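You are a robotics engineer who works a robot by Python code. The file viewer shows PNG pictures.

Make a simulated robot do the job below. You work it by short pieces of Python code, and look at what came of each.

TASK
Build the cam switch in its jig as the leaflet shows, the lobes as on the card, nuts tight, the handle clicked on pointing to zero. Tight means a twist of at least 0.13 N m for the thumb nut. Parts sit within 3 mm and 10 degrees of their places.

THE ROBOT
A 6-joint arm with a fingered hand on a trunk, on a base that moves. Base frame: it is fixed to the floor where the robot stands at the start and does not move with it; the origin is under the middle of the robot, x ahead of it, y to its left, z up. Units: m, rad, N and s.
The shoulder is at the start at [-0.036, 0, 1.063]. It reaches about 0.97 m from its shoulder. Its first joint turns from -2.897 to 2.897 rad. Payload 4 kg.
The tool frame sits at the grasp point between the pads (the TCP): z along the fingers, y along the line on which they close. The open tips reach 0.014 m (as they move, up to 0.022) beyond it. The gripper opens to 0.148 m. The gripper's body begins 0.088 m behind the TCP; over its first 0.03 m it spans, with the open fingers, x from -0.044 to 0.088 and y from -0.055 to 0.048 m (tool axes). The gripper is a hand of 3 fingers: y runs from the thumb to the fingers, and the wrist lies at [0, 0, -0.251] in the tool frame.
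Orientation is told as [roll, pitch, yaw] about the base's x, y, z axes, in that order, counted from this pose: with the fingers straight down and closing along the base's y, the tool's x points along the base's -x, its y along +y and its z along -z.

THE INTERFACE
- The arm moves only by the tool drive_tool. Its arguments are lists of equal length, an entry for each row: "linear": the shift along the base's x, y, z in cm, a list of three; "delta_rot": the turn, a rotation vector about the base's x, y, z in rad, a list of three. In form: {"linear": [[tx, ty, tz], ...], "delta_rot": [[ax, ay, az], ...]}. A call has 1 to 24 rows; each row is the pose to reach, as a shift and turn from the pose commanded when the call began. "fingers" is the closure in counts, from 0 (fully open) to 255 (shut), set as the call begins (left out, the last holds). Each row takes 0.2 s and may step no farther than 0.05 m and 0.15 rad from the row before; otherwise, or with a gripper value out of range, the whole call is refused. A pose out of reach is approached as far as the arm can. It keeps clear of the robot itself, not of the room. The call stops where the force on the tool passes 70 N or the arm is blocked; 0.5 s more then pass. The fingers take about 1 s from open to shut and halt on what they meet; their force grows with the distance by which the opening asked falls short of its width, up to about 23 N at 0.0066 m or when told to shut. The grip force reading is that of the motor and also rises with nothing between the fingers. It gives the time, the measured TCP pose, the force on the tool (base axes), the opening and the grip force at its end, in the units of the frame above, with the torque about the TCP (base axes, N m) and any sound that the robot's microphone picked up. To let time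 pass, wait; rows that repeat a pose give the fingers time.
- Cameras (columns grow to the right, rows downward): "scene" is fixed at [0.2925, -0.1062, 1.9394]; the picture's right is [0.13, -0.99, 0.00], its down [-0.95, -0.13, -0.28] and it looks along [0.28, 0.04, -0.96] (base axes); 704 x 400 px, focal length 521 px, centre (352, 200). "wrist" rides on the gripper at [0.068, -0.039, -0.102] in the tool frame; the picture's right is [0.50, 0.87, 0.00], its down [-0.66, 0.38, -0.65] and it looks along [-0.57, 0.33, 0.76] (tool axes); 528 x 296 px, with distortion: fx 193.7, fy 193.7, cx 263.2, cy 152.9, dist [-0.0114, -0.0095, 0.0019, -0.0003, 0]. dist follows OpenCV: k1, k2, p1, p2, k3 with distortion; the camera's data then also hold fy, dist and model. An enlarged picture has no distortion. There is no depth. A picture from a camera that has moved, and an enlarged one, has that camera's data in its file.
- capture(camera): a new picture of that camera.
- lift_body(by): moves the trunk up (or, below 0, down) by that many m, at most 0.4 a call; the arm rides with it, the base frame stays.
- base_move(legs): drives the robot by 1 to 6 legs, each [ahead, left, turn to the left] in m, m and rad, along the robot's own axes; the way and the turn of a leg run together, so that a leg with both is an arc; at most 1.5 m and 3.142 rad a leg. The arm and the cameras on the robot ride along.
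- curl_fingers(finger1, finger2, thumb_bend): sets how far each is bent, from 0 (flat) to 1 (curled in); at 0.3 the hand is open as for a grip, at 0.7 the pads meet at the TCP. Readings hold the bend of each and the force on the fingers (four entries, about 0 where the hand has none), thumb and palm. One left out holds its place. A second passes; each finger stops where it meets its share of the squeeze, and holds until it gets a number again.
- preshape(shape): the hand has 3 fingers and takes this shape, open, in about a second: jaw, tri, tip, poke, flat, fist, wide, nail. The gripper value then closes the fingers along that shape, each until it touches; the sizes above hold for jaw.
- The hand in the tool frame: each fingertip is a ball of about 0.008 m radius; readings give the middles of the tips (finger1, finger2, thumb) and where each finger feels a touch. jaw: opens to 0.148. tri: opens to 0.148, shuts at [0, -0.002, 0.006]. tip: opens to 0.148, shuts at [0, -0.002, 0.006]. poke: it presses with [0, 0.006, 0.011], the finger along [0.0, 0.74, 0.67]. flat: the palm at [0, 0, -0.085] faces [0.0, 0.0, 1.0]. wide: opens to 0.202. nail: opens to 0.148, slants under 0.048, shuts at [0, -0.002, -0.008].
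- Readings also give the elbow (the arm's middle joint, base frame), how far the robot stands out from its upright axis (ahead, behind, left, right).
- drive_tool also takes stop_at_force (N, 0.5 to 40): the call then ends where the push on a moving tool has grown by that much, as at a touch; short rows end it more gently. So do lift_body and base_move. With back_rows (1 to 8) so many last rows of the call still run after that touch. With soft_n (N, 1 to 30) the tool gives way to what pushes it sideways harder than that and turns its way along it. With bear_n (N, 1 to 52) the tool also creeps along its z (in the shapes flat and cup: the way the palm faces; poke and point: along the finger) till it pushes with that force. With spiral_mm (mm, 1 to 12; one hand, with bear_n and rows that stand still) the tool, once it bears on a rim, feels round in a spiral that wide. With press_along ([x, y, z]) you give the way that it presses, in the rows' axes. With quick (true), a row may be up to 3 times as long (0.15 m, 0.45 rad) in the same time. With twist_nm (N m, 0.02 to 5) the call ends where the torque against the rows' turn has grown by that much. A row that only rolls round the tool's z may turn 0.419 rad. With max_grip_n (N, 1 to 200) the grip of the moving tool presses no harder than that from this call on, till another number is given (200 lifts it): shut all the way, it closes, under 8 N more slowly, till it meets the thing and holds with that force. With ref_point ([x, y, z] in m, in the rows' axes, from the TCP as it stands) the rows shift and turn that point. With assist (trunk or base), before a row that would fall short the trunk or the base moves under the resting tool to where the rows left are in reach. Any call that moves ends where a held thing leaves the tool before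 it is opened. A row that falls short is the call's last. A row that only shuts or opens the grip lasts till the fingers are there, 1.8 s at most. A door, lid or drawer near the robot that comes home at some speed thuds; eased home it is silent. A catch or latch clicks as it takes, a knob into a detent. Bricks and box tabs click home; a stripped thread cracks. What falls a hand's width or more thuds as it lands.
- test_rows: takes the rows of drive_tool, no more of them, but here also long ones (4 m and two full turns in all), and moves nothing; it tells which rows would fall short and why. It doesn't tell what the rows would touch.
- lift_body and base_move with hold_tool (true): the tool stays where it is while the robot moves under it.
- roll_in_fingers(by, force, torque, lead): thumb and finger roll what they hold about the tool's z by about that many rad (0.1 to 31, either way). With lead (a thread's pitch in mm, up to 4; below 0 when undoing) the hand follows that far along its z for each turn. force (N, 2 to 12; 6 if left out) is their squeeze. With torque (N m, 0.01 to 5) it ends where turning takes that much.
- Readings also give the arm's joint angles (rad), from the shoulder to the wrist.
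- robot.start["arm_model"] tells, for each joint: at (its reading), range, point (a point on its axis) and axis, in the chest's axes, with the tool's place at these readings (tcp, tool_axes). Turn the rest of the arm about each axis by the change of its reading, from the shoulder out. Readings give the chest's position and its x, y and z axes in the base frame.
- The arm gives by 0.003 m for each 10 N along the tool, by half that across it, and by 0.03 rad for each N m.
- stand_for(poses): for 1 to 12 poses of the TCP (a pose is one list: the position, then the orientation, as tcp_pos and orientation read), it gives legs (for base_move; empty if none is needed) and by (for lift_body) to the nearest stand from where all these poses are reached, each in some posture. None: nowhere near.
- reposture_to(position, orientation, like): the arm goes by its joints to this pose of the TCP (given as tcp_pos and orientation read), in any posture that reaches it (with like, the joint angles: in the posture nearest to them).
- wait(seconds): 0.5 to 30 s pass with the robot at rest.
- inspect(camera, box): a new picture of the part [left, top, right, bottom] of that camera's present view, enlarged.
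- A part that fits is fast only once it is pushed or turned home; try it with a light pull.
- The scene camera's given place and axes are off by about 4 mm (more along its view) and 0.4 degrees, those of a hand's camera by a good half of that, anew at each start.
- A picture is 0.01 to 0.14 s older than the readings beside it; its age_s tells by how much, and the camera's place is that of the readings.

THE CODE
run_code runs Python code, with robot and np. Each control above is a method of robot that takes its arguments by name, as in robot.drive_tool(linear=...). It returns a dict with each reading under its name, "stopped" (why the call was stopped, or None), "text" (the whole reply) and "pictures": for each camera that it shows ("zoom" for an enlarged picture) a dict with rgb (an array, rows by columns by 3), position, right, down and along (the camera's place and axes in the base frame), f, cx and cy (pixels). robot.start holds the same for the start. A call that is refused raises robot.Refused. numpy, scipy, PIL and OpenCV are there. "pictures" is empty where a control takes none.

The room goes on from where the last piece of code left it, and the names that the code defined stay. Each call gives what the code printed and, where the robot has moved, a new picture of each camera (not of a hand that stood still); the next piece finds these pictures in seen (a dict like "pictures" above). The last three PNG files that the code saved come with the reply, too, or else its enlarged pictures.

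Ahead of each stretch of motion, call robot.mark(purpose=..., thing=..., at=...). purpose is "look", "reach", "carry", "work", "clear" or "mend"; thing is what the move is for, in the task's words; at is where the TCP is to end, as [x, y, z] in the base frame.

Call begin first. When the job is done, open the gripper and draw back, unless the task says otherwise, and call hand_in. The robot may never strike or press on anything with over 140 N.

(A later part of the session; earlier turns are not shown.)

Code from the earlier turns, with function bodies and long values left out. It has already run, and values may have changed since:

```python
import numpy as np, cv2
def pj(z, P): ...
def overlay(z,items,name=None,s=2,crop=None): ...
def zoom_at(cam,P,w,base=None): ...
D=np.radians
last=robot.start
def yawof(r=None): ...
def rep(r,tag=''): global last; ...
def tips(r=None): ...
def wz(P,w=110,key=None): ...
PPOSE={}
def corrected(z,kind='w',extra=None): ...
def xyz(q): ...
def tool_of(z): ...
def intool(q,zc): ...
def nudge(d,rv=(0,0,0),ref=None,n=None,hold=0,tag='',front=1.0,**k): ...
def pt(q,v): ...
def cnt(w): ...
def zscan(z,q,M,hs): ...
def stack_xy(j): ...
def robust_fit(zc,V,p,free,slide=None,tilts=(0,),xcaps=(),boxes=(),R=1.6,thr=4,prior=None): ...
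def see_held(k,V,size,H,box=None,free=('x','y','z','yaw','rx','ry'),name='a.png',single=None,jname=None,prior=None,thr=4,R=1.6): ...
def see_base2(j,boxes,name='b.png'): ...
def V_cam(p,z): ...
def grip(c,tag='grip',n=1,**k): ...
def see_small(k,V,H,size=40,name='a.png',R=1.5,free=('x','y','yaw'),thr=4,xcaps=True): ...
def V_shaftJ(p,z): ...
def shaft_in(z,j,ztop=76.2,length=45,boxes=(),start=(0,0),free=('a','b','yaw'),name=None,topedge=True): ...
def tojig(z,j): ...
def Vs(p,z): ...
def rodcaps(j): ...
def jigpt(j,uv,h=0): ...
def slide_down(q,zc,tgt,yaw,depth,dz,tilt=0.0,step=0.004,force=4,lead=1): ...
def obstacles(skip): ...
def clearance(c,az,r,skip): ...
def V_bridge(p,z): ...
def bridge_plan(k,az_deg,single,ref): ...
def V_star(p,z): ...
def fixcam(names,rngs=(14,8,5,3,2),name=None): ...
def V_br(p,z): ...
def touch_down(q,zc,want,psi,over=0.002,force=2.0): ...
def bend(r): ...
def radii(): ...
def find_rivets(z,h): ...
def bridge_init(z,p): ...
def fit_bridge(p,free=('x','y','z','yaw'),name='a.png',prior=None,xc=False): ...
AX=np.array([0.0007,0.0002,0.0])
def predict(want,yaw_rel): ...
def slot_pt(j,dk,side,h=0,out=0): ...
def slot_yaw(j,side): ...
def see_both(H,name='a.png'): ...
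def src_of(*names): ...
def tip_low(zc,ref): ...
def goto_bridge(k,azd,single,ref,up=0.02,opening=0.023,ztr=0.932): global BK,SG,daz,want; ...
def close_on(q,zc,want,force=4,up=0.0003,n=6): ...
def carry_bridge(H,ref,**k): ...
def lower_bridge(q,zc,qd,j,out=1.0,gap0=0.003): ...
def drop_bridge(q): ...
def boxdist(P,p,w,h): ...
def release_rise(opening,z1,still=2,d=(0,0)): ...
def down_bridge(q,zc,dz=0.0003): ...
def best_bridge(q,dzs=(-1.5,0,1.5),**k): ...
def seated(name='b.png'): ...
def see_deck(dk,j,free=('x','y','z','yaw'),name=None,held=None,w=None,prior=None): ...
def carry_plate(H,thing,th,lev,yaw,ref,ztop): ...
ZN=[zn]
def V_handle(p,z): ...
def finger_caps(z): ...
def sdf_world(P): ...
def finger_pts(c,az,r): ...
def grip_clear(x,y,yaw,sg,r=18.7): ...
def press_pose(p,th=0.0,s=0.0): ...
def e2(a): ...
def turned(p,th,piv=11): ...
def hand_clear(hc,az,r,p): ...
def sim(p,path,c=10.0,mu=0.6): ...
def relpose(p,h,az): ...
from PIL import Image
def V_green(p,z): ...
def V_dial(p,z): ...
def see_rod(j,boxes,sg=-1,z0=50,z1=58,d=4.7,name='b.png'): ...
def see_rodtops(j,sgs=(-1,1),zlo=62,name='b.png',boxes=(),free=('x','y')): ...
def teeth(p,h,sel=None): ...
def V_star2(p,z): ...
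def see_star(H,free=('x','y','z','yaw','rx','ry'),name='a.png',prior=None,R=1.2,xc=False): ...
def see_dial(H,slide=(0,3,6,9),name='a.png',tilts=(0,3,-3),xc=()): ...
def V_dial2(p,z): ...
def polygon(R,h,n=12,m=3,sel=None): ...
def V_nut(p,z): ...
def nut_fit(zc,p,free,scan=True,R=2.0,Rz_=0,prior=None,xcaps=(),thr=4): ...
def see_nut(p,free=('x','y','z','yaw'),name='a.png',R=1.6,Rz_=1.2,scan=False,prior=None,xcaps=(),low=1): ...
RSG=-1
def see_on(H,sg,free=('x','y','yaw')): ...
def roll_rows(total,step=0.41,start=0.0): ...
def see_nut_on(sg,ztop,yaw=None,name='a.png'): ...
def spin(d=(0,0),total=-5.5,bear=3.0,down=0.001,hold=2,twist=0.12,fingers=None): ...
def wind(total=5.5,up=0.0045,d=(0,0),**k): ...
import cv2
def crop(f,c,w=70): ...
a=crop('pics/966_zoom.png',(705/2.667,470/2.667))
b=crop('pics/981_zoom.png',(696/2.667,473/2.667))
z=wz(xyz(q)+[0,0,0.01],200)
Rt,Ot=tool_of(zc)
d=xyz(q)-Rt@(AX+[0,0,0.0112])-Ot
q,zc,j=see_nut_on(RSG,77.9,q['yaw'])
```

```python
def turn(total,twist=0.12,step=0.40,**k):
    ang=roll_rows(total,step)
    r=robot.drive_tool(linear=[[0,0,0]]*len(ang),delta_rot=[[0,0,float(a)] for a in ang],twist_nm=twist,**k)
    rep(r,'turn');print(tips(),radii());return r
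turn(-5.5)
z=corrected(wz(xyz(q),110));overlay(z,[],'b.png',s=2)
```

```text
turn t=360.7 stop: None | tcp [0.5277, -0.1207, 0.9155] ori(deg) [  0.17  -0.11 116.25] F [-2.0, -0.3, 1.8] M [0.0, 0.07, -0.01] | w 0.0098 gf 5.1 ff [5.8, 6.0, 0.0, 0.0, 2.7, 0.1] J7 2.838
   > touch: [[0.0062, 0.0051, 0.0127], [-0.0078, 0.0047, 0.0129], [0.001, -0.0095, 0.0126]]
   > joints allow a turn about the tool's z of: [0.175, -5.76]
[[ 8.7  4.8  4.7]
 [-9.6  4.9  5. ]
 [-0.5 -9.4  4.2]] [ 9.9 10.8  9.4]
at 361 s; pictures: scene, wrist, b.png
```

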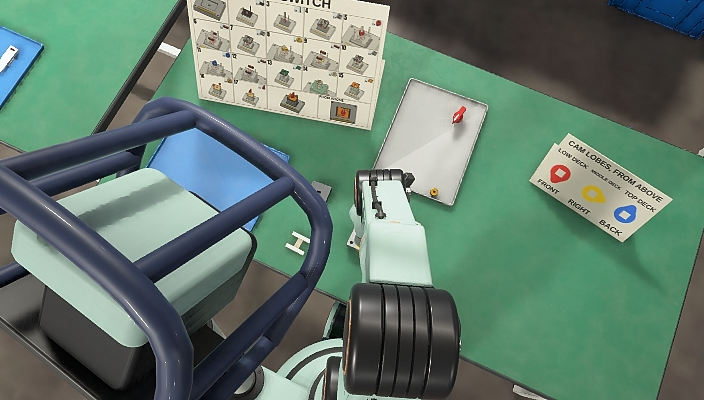

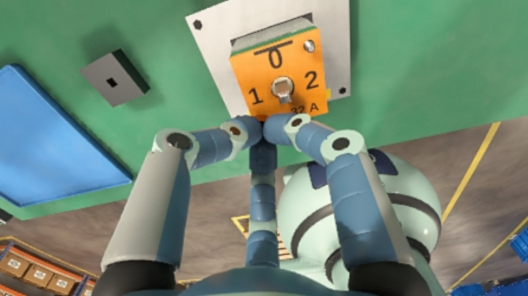

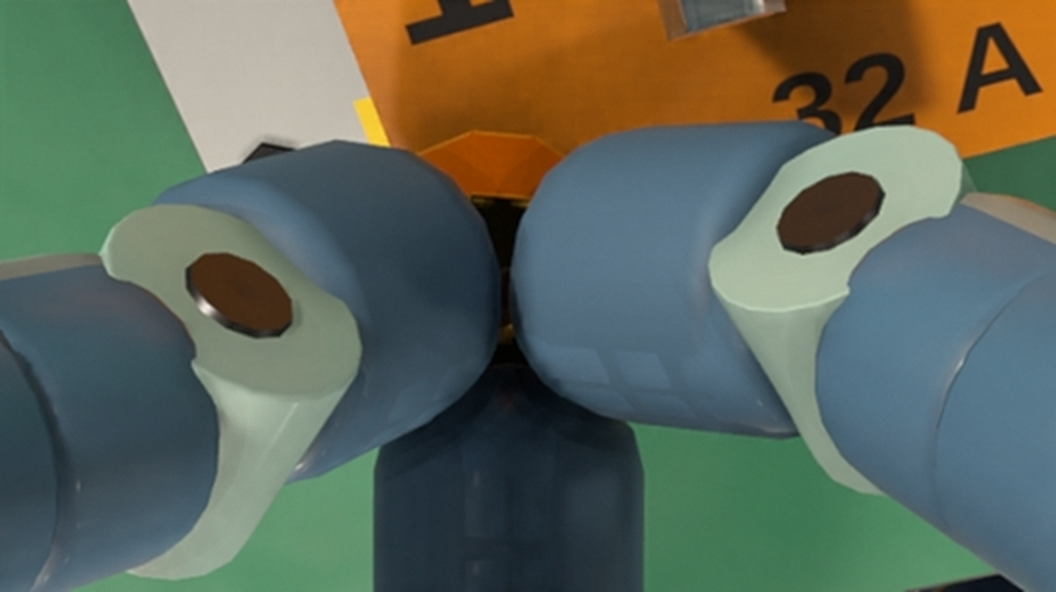

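```python
wind(5.5,up=0.0045,fingers=cnt(0.016))
q,zc,j=see_nut_on(RSG,77.3,q['yaw'])
def nut_face(q,zc,name='b.png'):
    u,v=pj(zc,xyz(q))[0];im=np.array(zc['rgb']).astype(np.float32);w=70
    M=np.array([[w/700,0,u-w/2],[0,w/700*0.82,v-w/2*0.82]],np.float32)
    o=cv2.warpAffine(im,M,(700,700),flags=cv2.INTER_CUBIC|cv2.WARP_INVERSE_MAP);return (255*(np.clip(o,0,255)/255)**0.6).astype(np.uint8)
FACES=[b if isinstance(b,np.ndarray) else crop('pics/981_zoom.png',(696/2.667,473/2.667)),nut_face(q,zc)]
Image.fromarray(np.hstack(FACES[-2:])).save('b.png')
```

```text
wind t=364.2 stop: None | tcp [0.5278, -0.1197, 0.9185] ori(deg) [ 0.34 -0.11 71.68] F [0.5, 0.3, 0.7] M [-0.01, -0.01, -0.02] | w 0.0156 gf 0.1 ff [0.0, 0.1, 0.0, 0.0, 0.0, 0.0] J7 -2.679
   > joints allow a turn about the tool's z of: [5.585, -0.349]
[[ 13.2   8.3   5.6]
 [-13.1   7.5   6.4]
 [  0.  -16.3   5.8]] [15.6 15.1 16.3]
jig x=0.54341 y=-0.14815 z=0.82603 yaw=-106.98d n=150/155 med=0.09 sd=[0.05 0.06 0.13 0.07]
nut top 77.32 yaw -88.9 (mod 30: 1.1) n=28 side [-0.29  0.54] tool [ 0.63 -1.56 16.32]
at 364 s; pictures: scene, wrist, a.png, b.png
```

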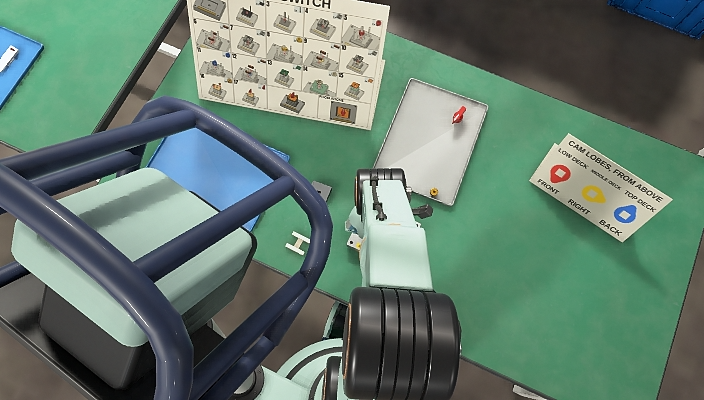

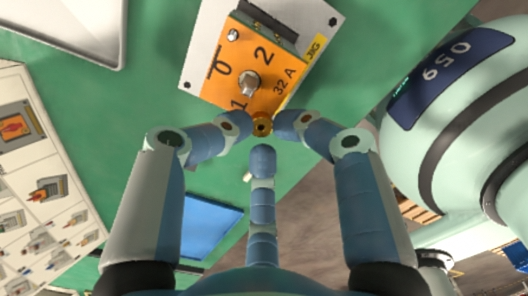

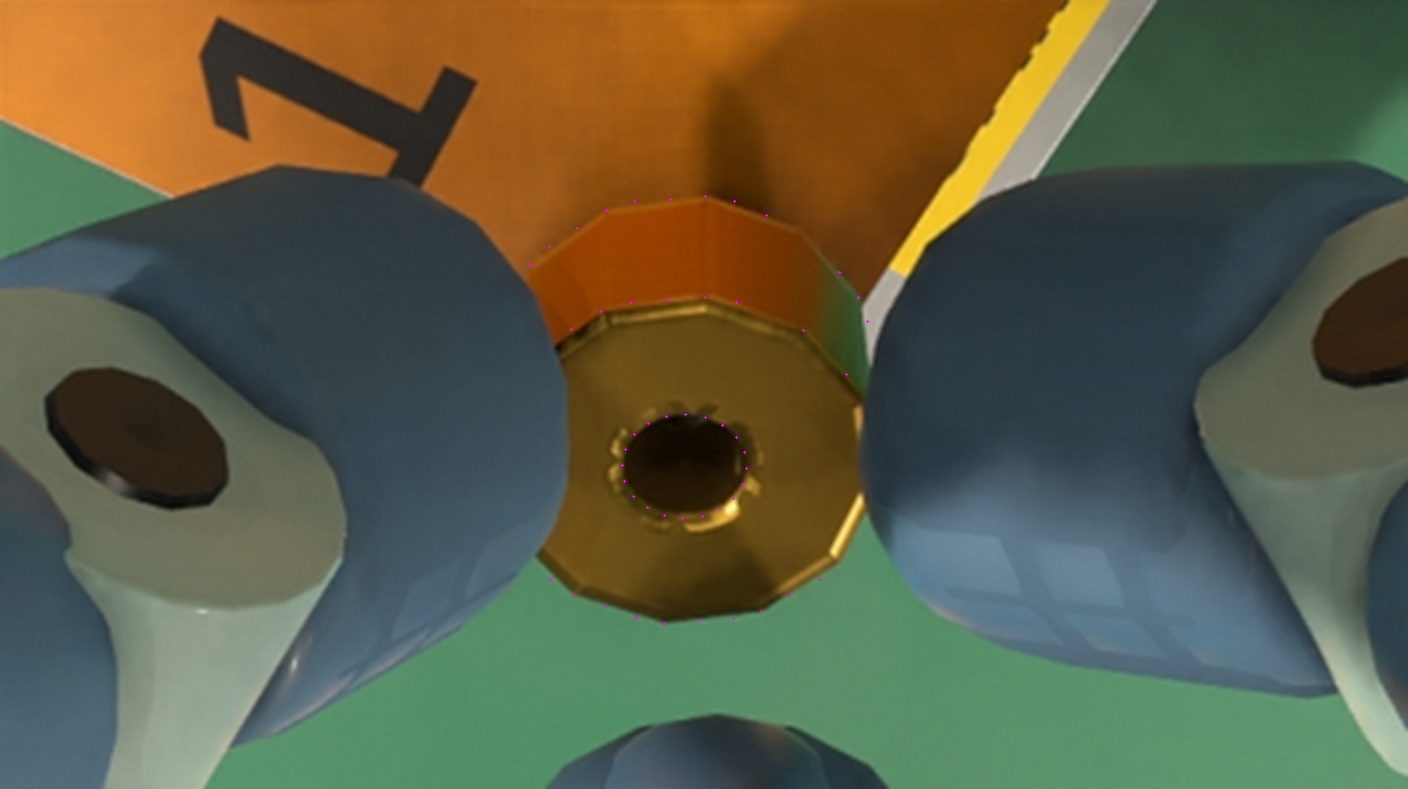

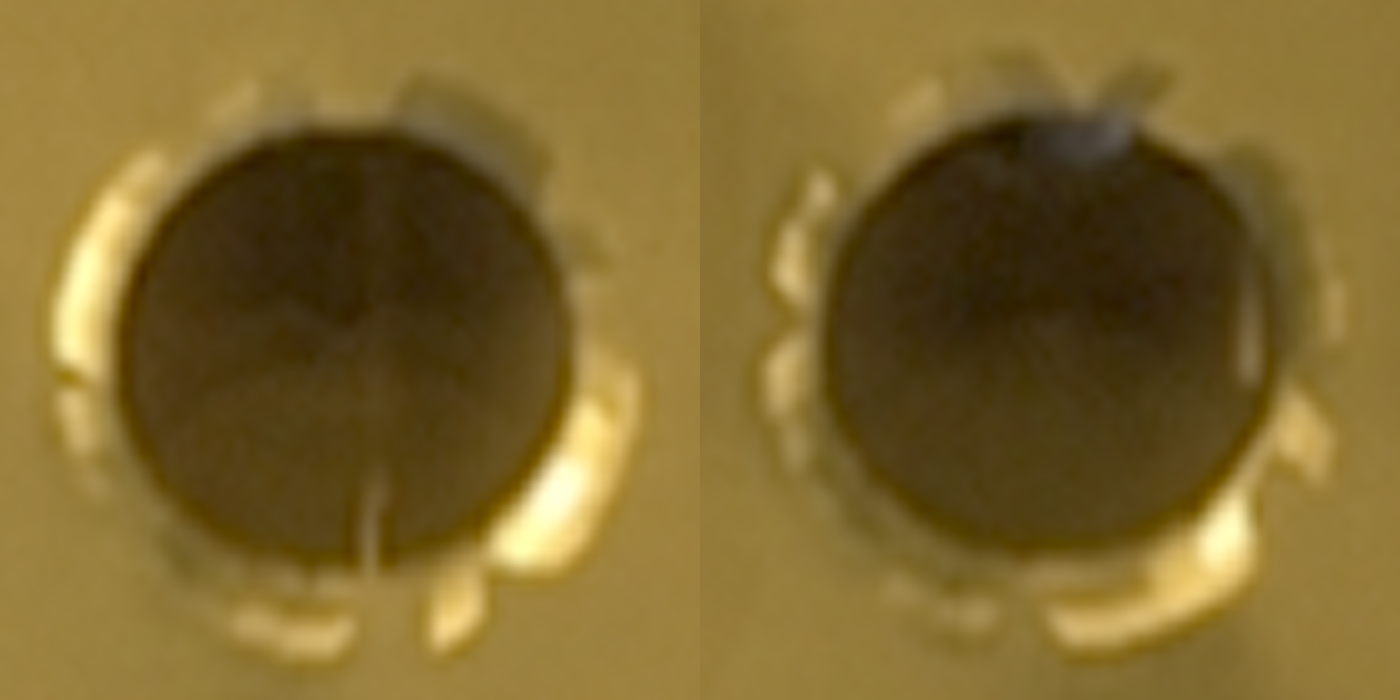

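```python
def F3(l): return [float(v) for v in l]
def stroke(q,zc,total=-5.54,twist=0.11,zt=0.0112,force=7):
    Rt,Ot=tool_of(zc);d=xyz(q)-Rt@(AX+[0,0,zt])-Ot;print('to nut',np.round(d*1000,2))
    if np.linalg.norm(d)>0.0022:
        nudge(d*[0.8,0.8,1],n=2,front=0.5,stop_at_force=4);d=np.zeros(3)
    d[:2]*=0.7 if np.linalg.norm(d[:2])>0.0005 else 0
    if abs(d[2])<0.0003: d[2]=0
    ang=[0,0,0]+roll_rows(total,0.40)
    r=robot.drive_tool(linear=[F3(d*100)]*len(ang),delta_rot=[[0,0,float(a)] for a in ang],twist_nm=twist,fingers=255,max_grip_n=force)
    rep(r,'turn');print(radii());return r
def windback(top,total=5.54,drop=0.7):
    up=max(4.5,86-(top-drop+4))/1000
    ang=[0.0]+roll_rows(total,0.415);lin=[[0,0,up*100]]*len(ang)
    ang.append(ang[-1]);lin.append([0,0,-drop/10])
    r=robot.drive_tool(linear=[F3(l) for l in lin],delta_rot=[[0,0,float(a)] for a in ang],fingers=cnt(0.0175))
    rep(r,'wind');return r
TOPS=[q['top']]
for i in range(2):
    r=stroke(q,zc)
    if r['stopped']: break
    r=windback(q['top'])
    if r['stopped']: break
    q,zc,j=see_nut_on(RSG,q['top']-0.7,q['yaw']);TOPS.append(q['top']);FACES.append(nut_face(q,zc))
Image.fromarray(np.hstack(FACES[-3:])).resize((1410,470)).save('b.png');print(TOPS)
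```

```text
to nut [ 1.66 -0.46 -5.13]
nudge mm [ 1.33 -0.37 -5.13] deg [0. 0. 0.]
 t=364.9 stop: None | tcp [0.5306, -0.1215, 0.9141] ori(deg) [ 0.29 -0.23 71.45] F [0.2, -0.2, 0.1] M [0.01, -0.01, 0.01] | w 0.0156 gf 0.1 ff [0.0, 0.1, 0.1, 0.0, 0.0, 0.1] J7 -2.677
   > joints allow a turn about the tool's z of: [5.585, -0.349]
turn t=369.2 stop: None | tcp [0.5304, -0.121, 0.9146] ori(deg) [  0.4    0.11 113.79] F [-2.7, -0.5, 3.2] M [0.03, 0.01, 0.03] | w 0.0083 gf 6.8 ff [5.9, 7.6, 0.0, 0.0, 3.7, 0.1] J7 2.889
   > touch: [[0.0063, 0.006, 0.0138], [-0.0074, 0.0065, 0.013], [-0.0001, -0.0093, 0.0135]]
   > joints allow a turn about the tool's z of: [0.0, -5.76]
[ 9.8 10.6  9.3]
wind t=372.8 stop: None | tcp [0.5305, -0.1206, 0.914] ori(deg) [ 0.34 -0.17 71.62] F [0.0, -0.2, -0.6] M [0.04, 0.0, -0.03] | w 0.0178 gf 0.1 ff [0.1, 0.0, 0.0, 0.0, 0.0, 0.1] J7 -2.674
   > joints allow a turn about the tool's z of: [5.585, -0.349]
jig x=0.54382 y=-0.14832 z=0.82581 yaw=-106.96d n=124/130 med=0.10 sd=[0.05 0.06 0.15 0.07]
nut top 76.57 yaw -101.8 (mod 30: 18.2) n=38 side [-0.19  0.33] tool [ 0.89  1.29 11.58]
to nut [-1.1   0.16 -0.38]
turn t=376.9 stop: None | tcp [0.5284, -0.1201, 0.9142] ori(deg) [  0.17  -0.06 113.5 ] F [-1.6, 3.3, 3.2] M [0.07, -0.04, -0.03] | w 0.0084 gf 6.8 ff [4.0, 6.5, 0.0, 0.0, 7.1, 0.1] J7 2.885
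   > touch: [[0.0063, 0.0061, 0.0128], [-0.0072, 0.0053, 0.0133], [0.0, -0.0092, 0.0133]]
   > joints allow a turn about the tool's z of: [0.0, -5.76]
[10.6 10.3  9.6]
wind t=380.5 stop: None | tcp [0.5287, -0.1212, 0.9126] ori(deg) [ 0.46  0.11 71.45] F [0.7, 0.4, 0.3] M [-0.01, -0.01, 0.0] | w 0.0178 gf 0.0 ff [0.0, 0.0, 0.1, 0.1, 0.0, 0.1] J7 -2.674
   > joints allow a turn about the tool's z of: [5.585, -0.349]
jig x=0.54449 y=-0.14806 z=0.82631 yaw=-106.91d n=127/131 med=0.10 sd=[0.05 0.07 0.15 0.08]
nut top 75.91 yaw -114.3 (mod 30: 5.7) n=38 side [-0.16  0.3 ] tool [-0.11 -1.28 11.27]
[np.float64(77.32), np.float64(76.57), np.float64(75.91)]
at 380 s; pictures: scene, wrist, a.png, b.png
```

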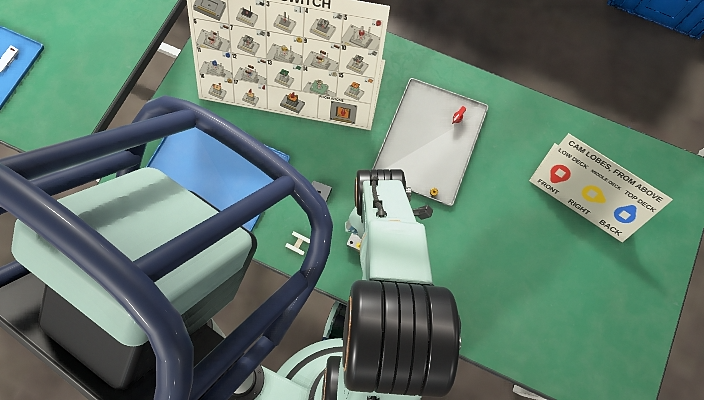

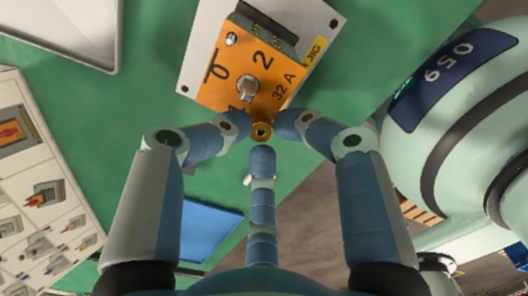

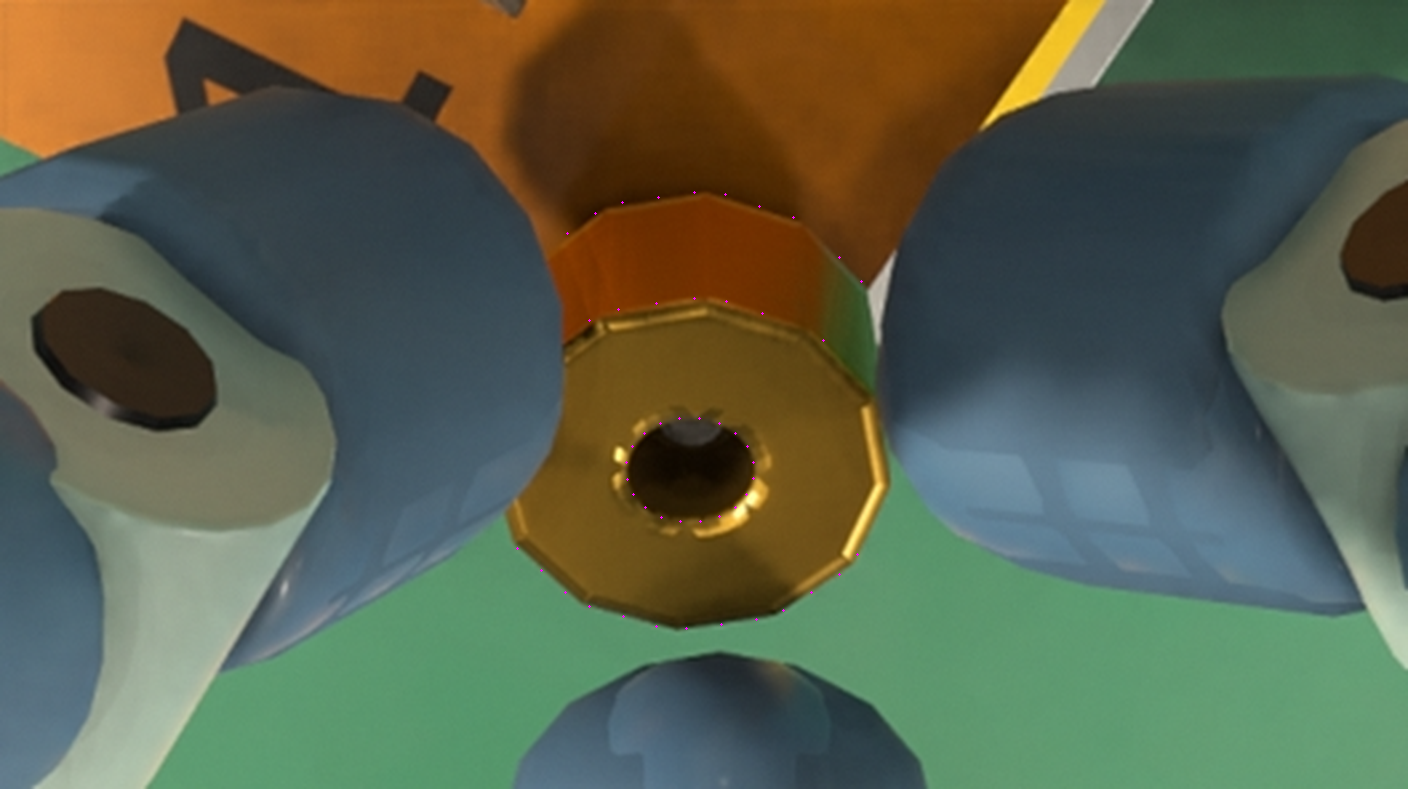

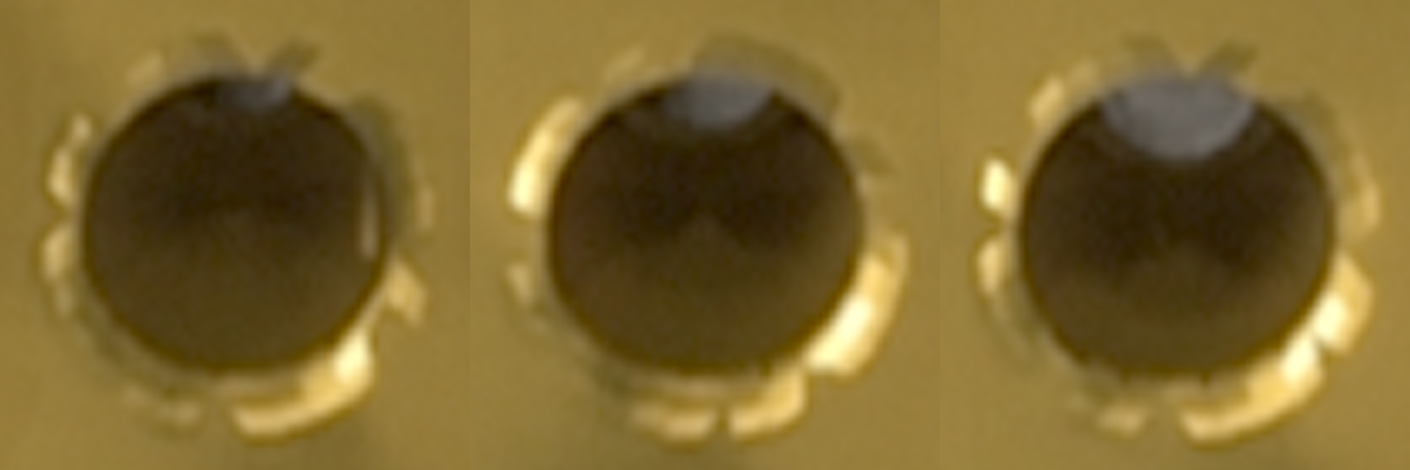

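```python
def stroke(q,zc,total=-5.54,twist=0.11,zt=0.0112,force=7):
    Rt,Ot=tool_of(zc);d=xyz(q)-Rt@(AX+[0,0,zt])-Ot;print('to nut',np.round(d*1000,2))
    if abs(d[2])>0.002:
        nudge(d*[0.6,0.6,1],n=2,front=0.5,stop_at_force=4);d=np.zeros(3)
    d[:2]*=0.4 if np.linalg.norm(d[:2])>0.0007 else 0
    if abs(d[2])<0.0003: d[2]=0
    ang=[0,0,0]+roll_rows(total,0.40)
    r=robot.drive_tool(linear=[F3(d*100)]*len(ang),delta_rot=[[0,0,float(a)] for a in ang],twist_nm=twist,fingers=255,max_grip_n=force)
    rep(r,'turn');print(radii());return r
for i in range(4):
    r=stroke(q,zc)
    if r['stopped']: break
    r=windback(q['top'])
    if r['stopped']: break
    q,zc,j=see_nut_on(RSG,q['top']-0.7,q['yaw']);TOPS.append(q['top']);FACES.append(nut_face(q,zc))
    if TOPS[-2]-TOPS[-1]<0.35: break
Image.fromarray(np.hstack(FACES[-3:])).resize((1410,470)).save('b.png');print(TOPS)
```

```text
to nut [ 1.66  0.3  -0.08]
turn t=384.6 stop: None | tcp [0.5293, -0.1204, 0.9124] ori(deg) [  0.17  -0.23 114.02] F [-2.1, -0.8, 3.3] M [-0.02, 0.04, 0.02] | w 0.0088 gf 6.5 ff [6.1, 8.1, 0.0, 0.0, 3.6, 0.0] J7 2.875
   > touch: [[0.0073, 0.0062, 0.013], [-0.0057, 0.0048, 0.0126], [0.0, -0.0094, 0.0131]]
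   > joints allow a turn about the tool's z of: [0.0, -5.76]
[11.   9.8  9.4]
wind t=388.3 stop: None | tcp [0.5299, -0.1205, 0.9116] ori(deg) [ 0.52  0.   71.39] F [0.1, 0.0, -0.8] M [-0.01, 0.02, 0.0] | w 0.0172 gf 0.1 ff [0.1, 0.1, 0.0, 0.1, 0.1, 0.0] J7 -2.67
   > joints allow a turn about the tool's z of: [5.585, -0.349]
jig x=0.54474 y=-0.14850 z=0.82498 yaw=-107.02d n=114/116 med=0.09 sd=[0.05 0.07 0.15 0.07]
nut top 75.11 yaw -123.6 (mod 30: 26.4) n=37 side [-0.22  0.39] tool [ 0.77 -0.16 10.98]
to nut [ 0.32 -0.18  0.22]
turn t=392.5 stop: None | tcp [0.5303, -0.1206, 0.9127] ori(deg) [  0.34  -0.11 114.02] F [-2.6, -1.8, 4.4] M [-0.04, 0.06, 0.08] | w 0.0092 gf 6.6 ff [6.3, 9.3, 0.0, 0.1, 3.5, 0.0] J7 2.873
   > touch: [[0.0057, 0.002, 0.0112], [-0.007, 0.0058, 0.0123], [-0.0025, -0.008, 0.0107]]
   > joints allow a turn about the tool's z of: [0.0, -5.76]
[ 9.  10.7  9.7]
wind t=396.1 stop: None | tcp [0.5292, -0.1199, 0.9115] ori(deg) [ 0.52  0.   71.73] F [-0.9, 0.1, -0.5] M [0.0, -0.06, 0.02] | w 0.0178 gf 0.0 ff [0.0, 0.0, 0.1, 0.0, 0.0, 0.0] J7 -2.681
   > joints allow a turn about the tool's z of: [5.585, -0.349]
jig x=0.54490 y=-0.14871 z=0.82551 yaw=-107.09d n=113/115 med=0.08 sd=[0.05 0.07 0.15 0.07]
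nut top 74.84 yaw -109.4 (mod 30: 10.6) n=49 side [-0.11  0.19] tool [ 0.98  0.32 10.58]
[np.float64(77.32), np.float64(76.57), np.float64(75.91), np.float64(75.11), np.float64(74.84)]
at 396 s; pictures: scene, wrist, a.png, b.png
```

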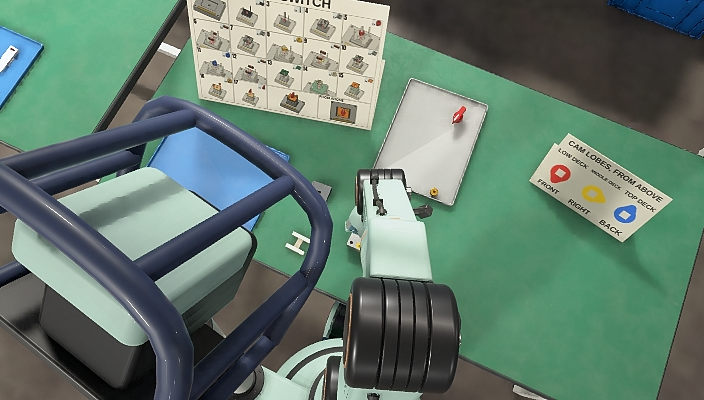

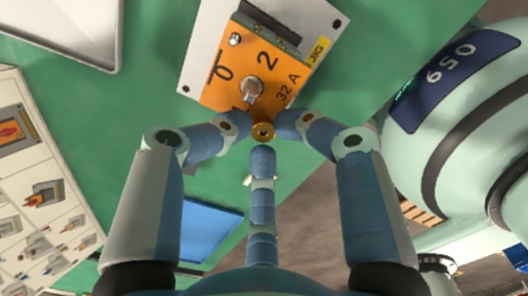

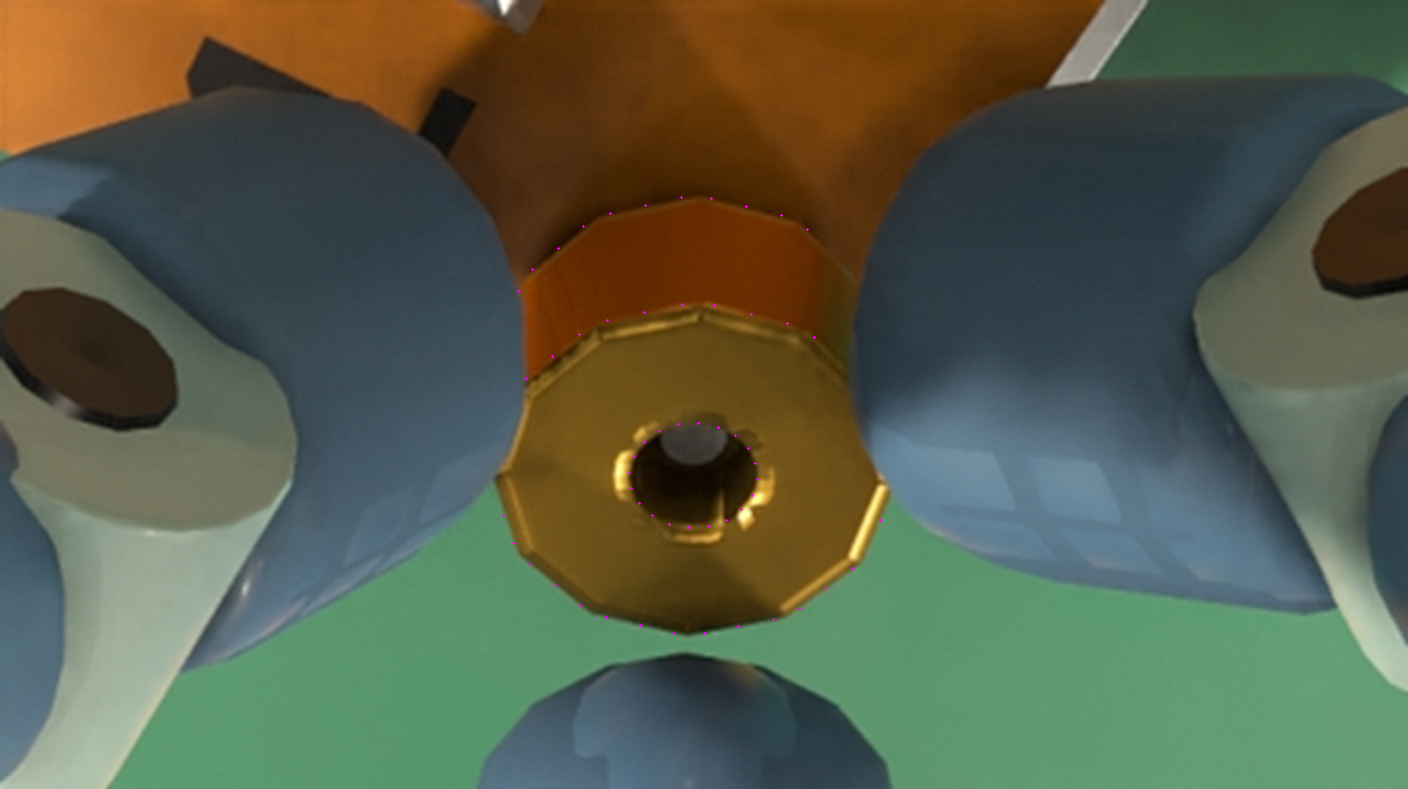

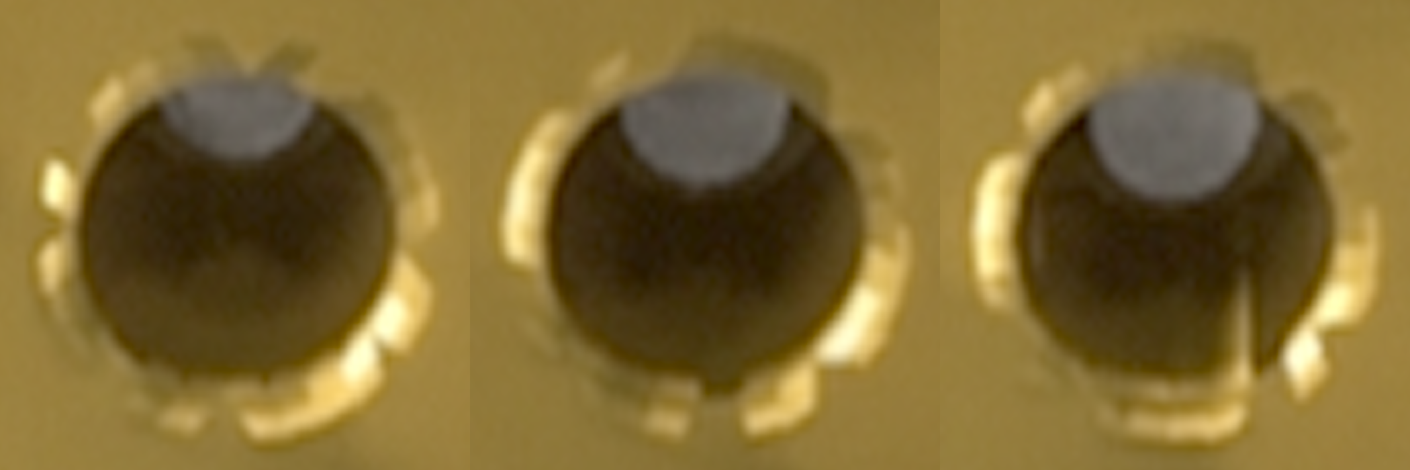

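```python
print(type(ZN),len(ZN))
zs_=list(ZN.values()) if isinstance(ZN,dict) else list(ZN)
ims=[]
for z_ in zs_:
    if isinstance(z_,dict) and 'rgb' in z_: ims.append(Image.fromarray(np.array(z_['rgb'])).resize((704,395),Image.LANCZOS));print(np.round(z_['position'],3))
S=Image.new('RGB',(1408,395*((len(ims)+1)//2)))
for i,im in enumerate(ims): S.paste(im,(704*(i%2),395*(i//2)))
S.save('a.png')
zz=zoom_at('scene',xyz(PPOSE['nut1']),30);Image.fromarray(zz['rgb']).save('b.png')
r=robot.inspect(camera='scene',box=[212,72,256,97]);Image.fromarray(r['pictures']['zoom']['rgb']).save('c.png')
```

```text
<class 'list'> 2
[ 0.665 -0.196  0.941]
[ 0.662 -0.194  0.922]
at 396 s; pictures: a.png, b.png, c.png
```

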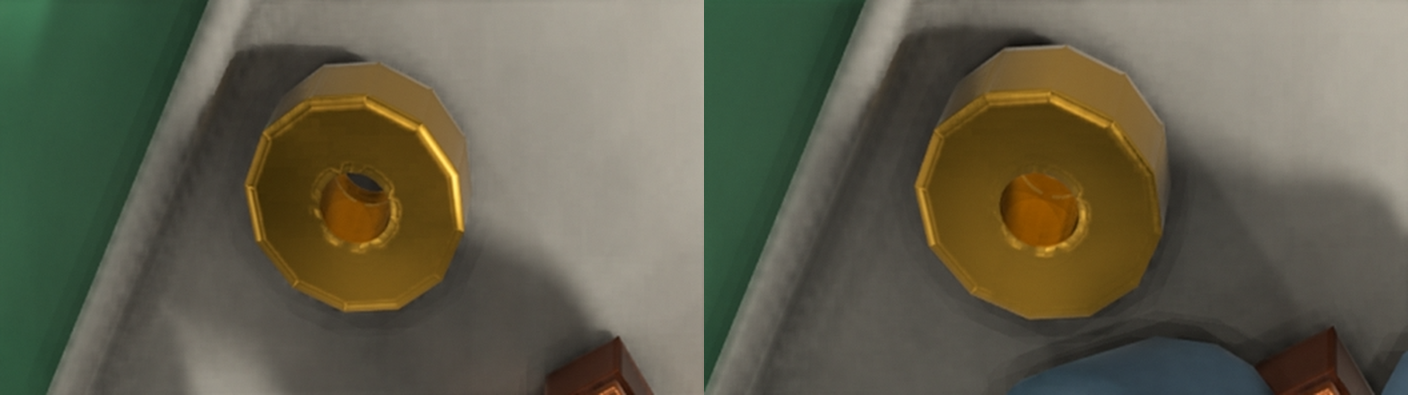

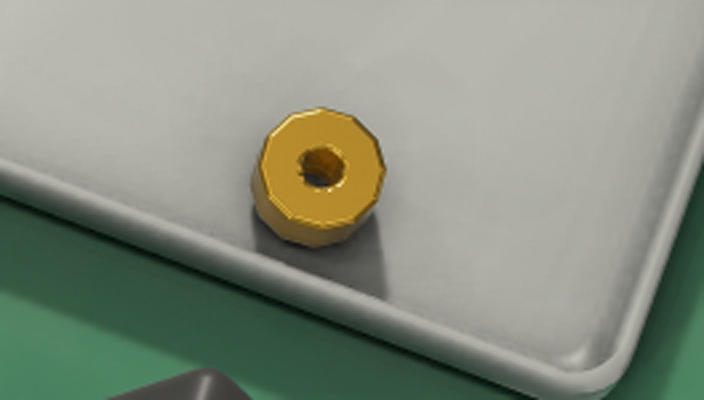

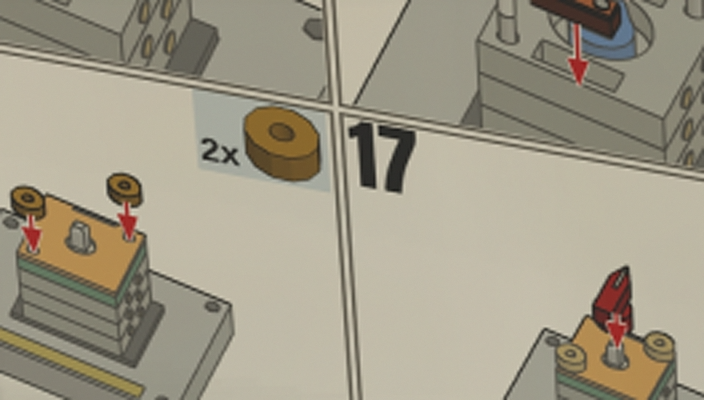

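```python
Rt,Ot=tool_of(zc);d=xyz(q)-Rt@(AX+[0,0,0.0])-Ot;print(d*1000)
tot=D(-8)-yawof();up=(86-(q['top']+3.3))/1000
ang=[0.0]+roll_rows(tot,0.40);lin=[[0,0,up*100]]*len(ang)
dz=(0.0085-intool(q,zc)[0][2])
ang+=[tot,tot];lin+=[[0,0,(up+dz)*50],[0,0,dz*100]]
rep(robot.drive_tool(linear=[F3(l) for l in lin],delta_rot=[[0,0,float(a)] for a in ang],fingers=cnt(0.022)),'to side grip');print(tips(),radii())
q,zc,j=see_nut_on(RSG,q['top'],q['yaw'])
```

```text
[ -0.2969  -0.1698 -10.5807]
to side grip t=397.8 stop: None | tcp [0.5293, -0.1203, 0.9081] ori(deg) [ 0.46 -0.11 -8.25] F [0.9, 0.3, -0.6] M [0.01, 0.0, 0.02] | w 0.0219 gf 0.1 ff [0.0, 0.1, 0.1, 0.0, 0.1, 0.1] J7 -1.283
   > joints allow a turn about the tool's z of: [4.189, -1.745]
[[ 16.1  10.2   6. ]
 [-15.4   9.4   6. ]
 [ -0.2 -18.9   6.2]] [19.  18.  18.9]
jig x=0.54281 y=-0.14718 z=0.82499 yaw=-106.72d n=198/199 med=0.10 sd=[0.04 0.04 0.12 0.04]
nut top 75.46 yaw -108.9 (mod 30: 11.1) n=46 side [-0.09 -0.07] tool [1.09 0.05 8.71]
at 398 s; pictures: scene, wrist, a.png
```

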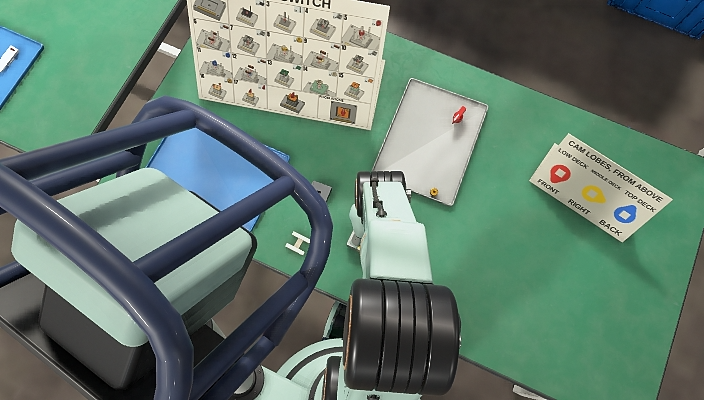

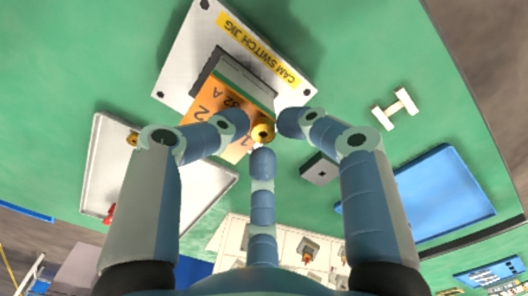

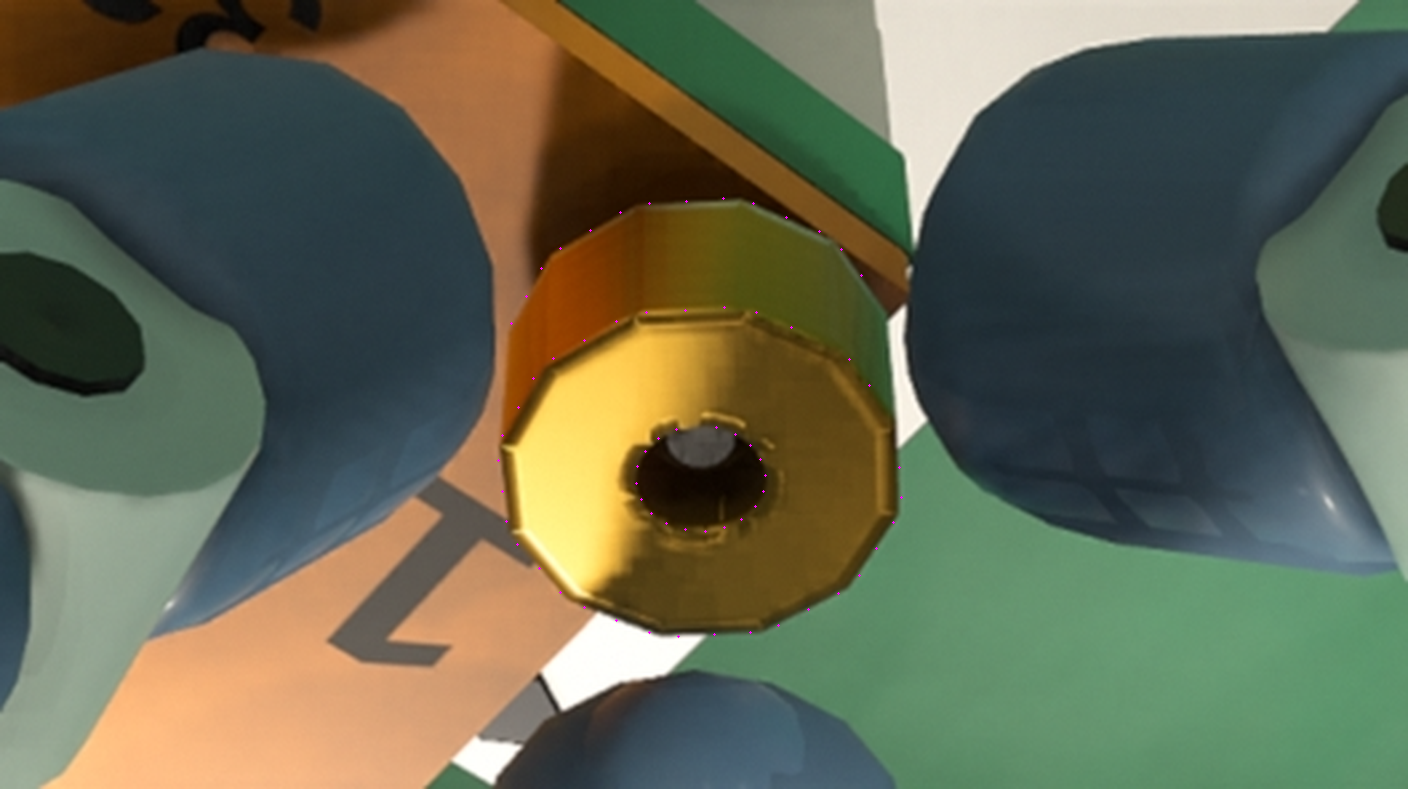

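```python
nudge([0,0,-0.0038],n=2,stop_at_force=3)
grip(255,n=3,max_grip_n=14);print(tips(),radii())
M0=np.array(last['moment'])
ang=roll_rows(-D(48),0.06)
r=robot.drive_tool(linear=[[0,0,0]]*len(ang),delta_rot=[[0,0,float(a)] for a in ang],twist_nm=0.2);rep(r,'tighten');print(tips(),radii());print(r['text'][-400:])
z=corrected(wz(pt(q,(0,0,-4)),88));overlay(z,[],'a.png',s=2.667)
```

```text
nudge mm [ 0.   0.  -3.8] deg [0. 0. 0.]
 t=398.6 stop: None | tcp [0.5303, -0.1206, 0.9051] ori(deg) [ 0.46 -0.23 -8.25] F [-0.3, 0.1, 0.1] M [0.01, -0.02, 0.03] | w 0.0219 gf 0.1 ff [0.0, 0.0, 0.0, 0.0, 0.0, 0.0] J7 -1.283
   > joints allow a turn about the tool's z of: [4.189, -1.745]
grip t=400.3 stop: None | tcp [0.5304, -0.1207, 0.9047] ori(deg) [ 0.46 -0.23 -8.14] F [0.0, -0.1, -0.4] M [0.02, 0.04, -0.01] | w 0.0136 gf 12.6 ff [10.3, 10.3, 0.1, 0.1, 9.8, 0.0] J7 -1.283
   > mean force: [0.5, -0.49, 0.02]
   > touch: [[0.0079, 0.0048, 0.0056], [-0.0076, 0.0041, 0.0057], [0.0003, -0.0093, 0.005]]
   > joints allow a turn about the tool's z of: [4.189, -1.745]
[[ 13.1   7.    6.4]
 [-10.9   5.4   5.6]
 [ -0.4 -14.    5.3]] [14.8 12.1 14. ]
tighten t=403.4 stop: None | tcp [0.5311, -0.1198, 0.9055] ori(deg) [  0.23  -0.23 -55.98] F [0.8, 1.1, 0.5] M [-0.02, 0.06, 0.08] | w 0.014 gf 14.1 ff [11.3, 11.4, 0.1, 0.0, 14.8, 0.0] J7 -0.428
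   > touch: [[0.0042, 0.0058, 0.0045], [-0.0065, 0.0034, 0.0047], [0.0, -0.0099, 0.0061]]
   > joints allow a turn about the tool's z of: [3.316, -2.443]
[[  7.6  10.4   5. ]
 [ -9.4   6.3   5.1]
 [  0.  -14.8   5.9]] [11.8 11.3 14.8]
-0.019, 0.0, 2.438, -0.122, 0.559, -0.428]
elbow: [0.3144, -0.1491, 1.4269]
joints allow a turn about the tool's z of: [3.316, -2.443]
trunk travel left (down, up): [-0.215, 0.102]
robot x, y, heading: [0.2581, -0.1416, -0.305]
stands out: [0.312, 0.305, 0.347, 0.26]
chest position: [0.1947, -0.1243, 1.0688]
chest axes: [[0.9396, -0.2954, -0.1731], [0.3, 0.954, -0.0001], [0.1651, -0.0518, 0.9849]]
at 403 s; pictures: scene, wrist, a.png
```

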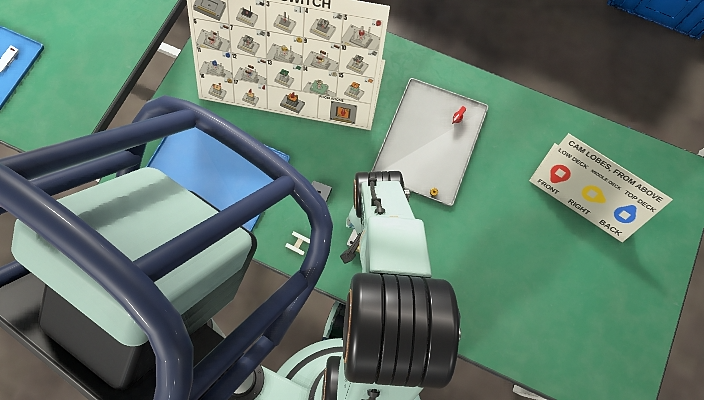

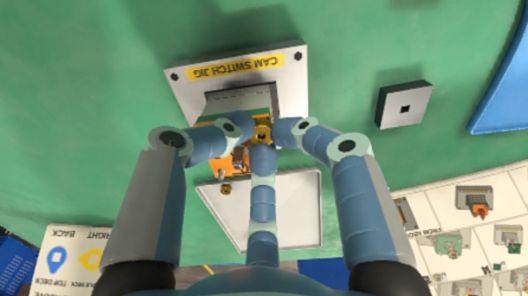

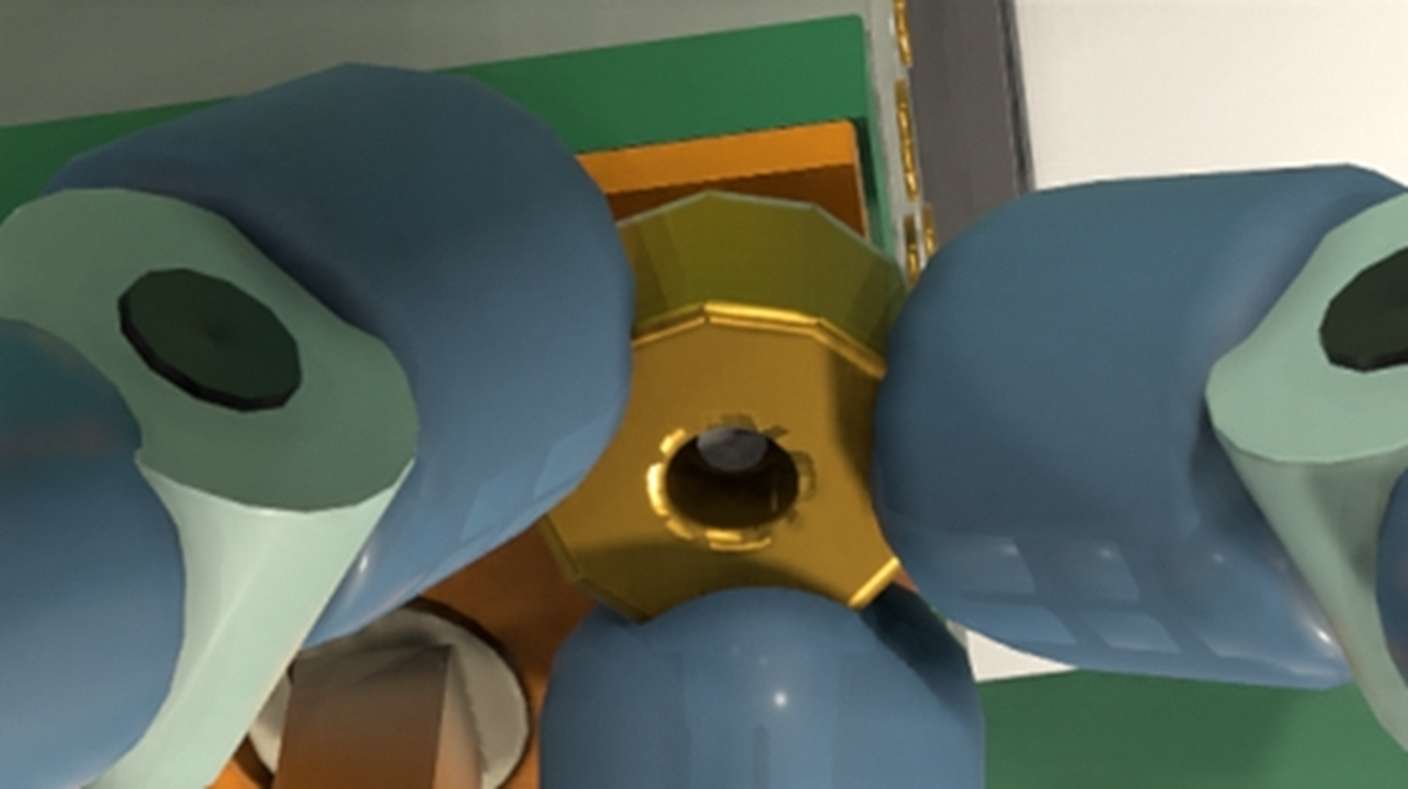

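```python
Ms=[]
for i in range(3):
    r=robot.wait(seconds=0.5);Ms.append(r['moment']);print(r['moment'],r['contact_force'],r['finger forces'])
rep(r,'wait');print(tips());print([k for k in r])
q1,zc1,j=see_nut_on(RSG,q['top'],D(-150))
```

```text
[0.03, 0.0, 0.08] [1.2, 1.0, -0.1] [11.4, 10.6, 0.0, 0.0, 15.2, 0.1]
[-0.02, 0.03, 0.05] [2.3, 1.6, 0.3] [12.3, 10.5, 0.0, 0.1, 16.5, 0.0]
[0.02, 0.03, 0.04] [1.4, 1.8, -0.1] [12.2, 9.9, 0.0, 0.1, 17.3, 0.0]
wait t=404.9 stop: None | tcp [0.5308, -0.1197, 0.9057] ori(deg) [  0.23  -0.23 -55.98] F [1.4, 1.8, -0.1] M [0.02, 0.03, 0.04] | w 0.014 gf 14.0 ff [12.2, 9.9, 0.0, 0.1, 17.3, 0.0] J7 -0.428
   > mean force: [1.34, 1.22, 0.47]
   > touch: [[0.0061, 0.0037, 0.0046], [-0.0051, 0.0016, 0.006], [0.0002, -0.011, 0.0059]]
[[ 10.5   8.2   5. ]
 [ -9.4   6.3   5.1]
 [  0.4 -16.3   6.5]]
['stopped', 'text', 'clock', 'tcp_pos', 'orientation', 'contact_force', 'mean force', 'moment', 'grip_width', 'grip_force', 'shape', 'bend', 'finger forces', 'fingertips', 'touch', 'joint angles', 'elbow', 'trunk travel left (down, up)', 'robot x, y, heading', 'stands out', 'chest position', 'chest axes', 'pictures']
jig x=0.54383 y=-0.14599 z=0.82503 yaw=-106.86d n=186/189 med=0.14 sd=[0.03 0.04 0.08 0.03]
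nut top 73.43 yaw -141.4 (mod 30: 8.6) n=21 side [ 0.72 -0.13] tool [ 1.22 -2.07  6.28]
at 405 s; pictures: scene, wrist, a.png
```

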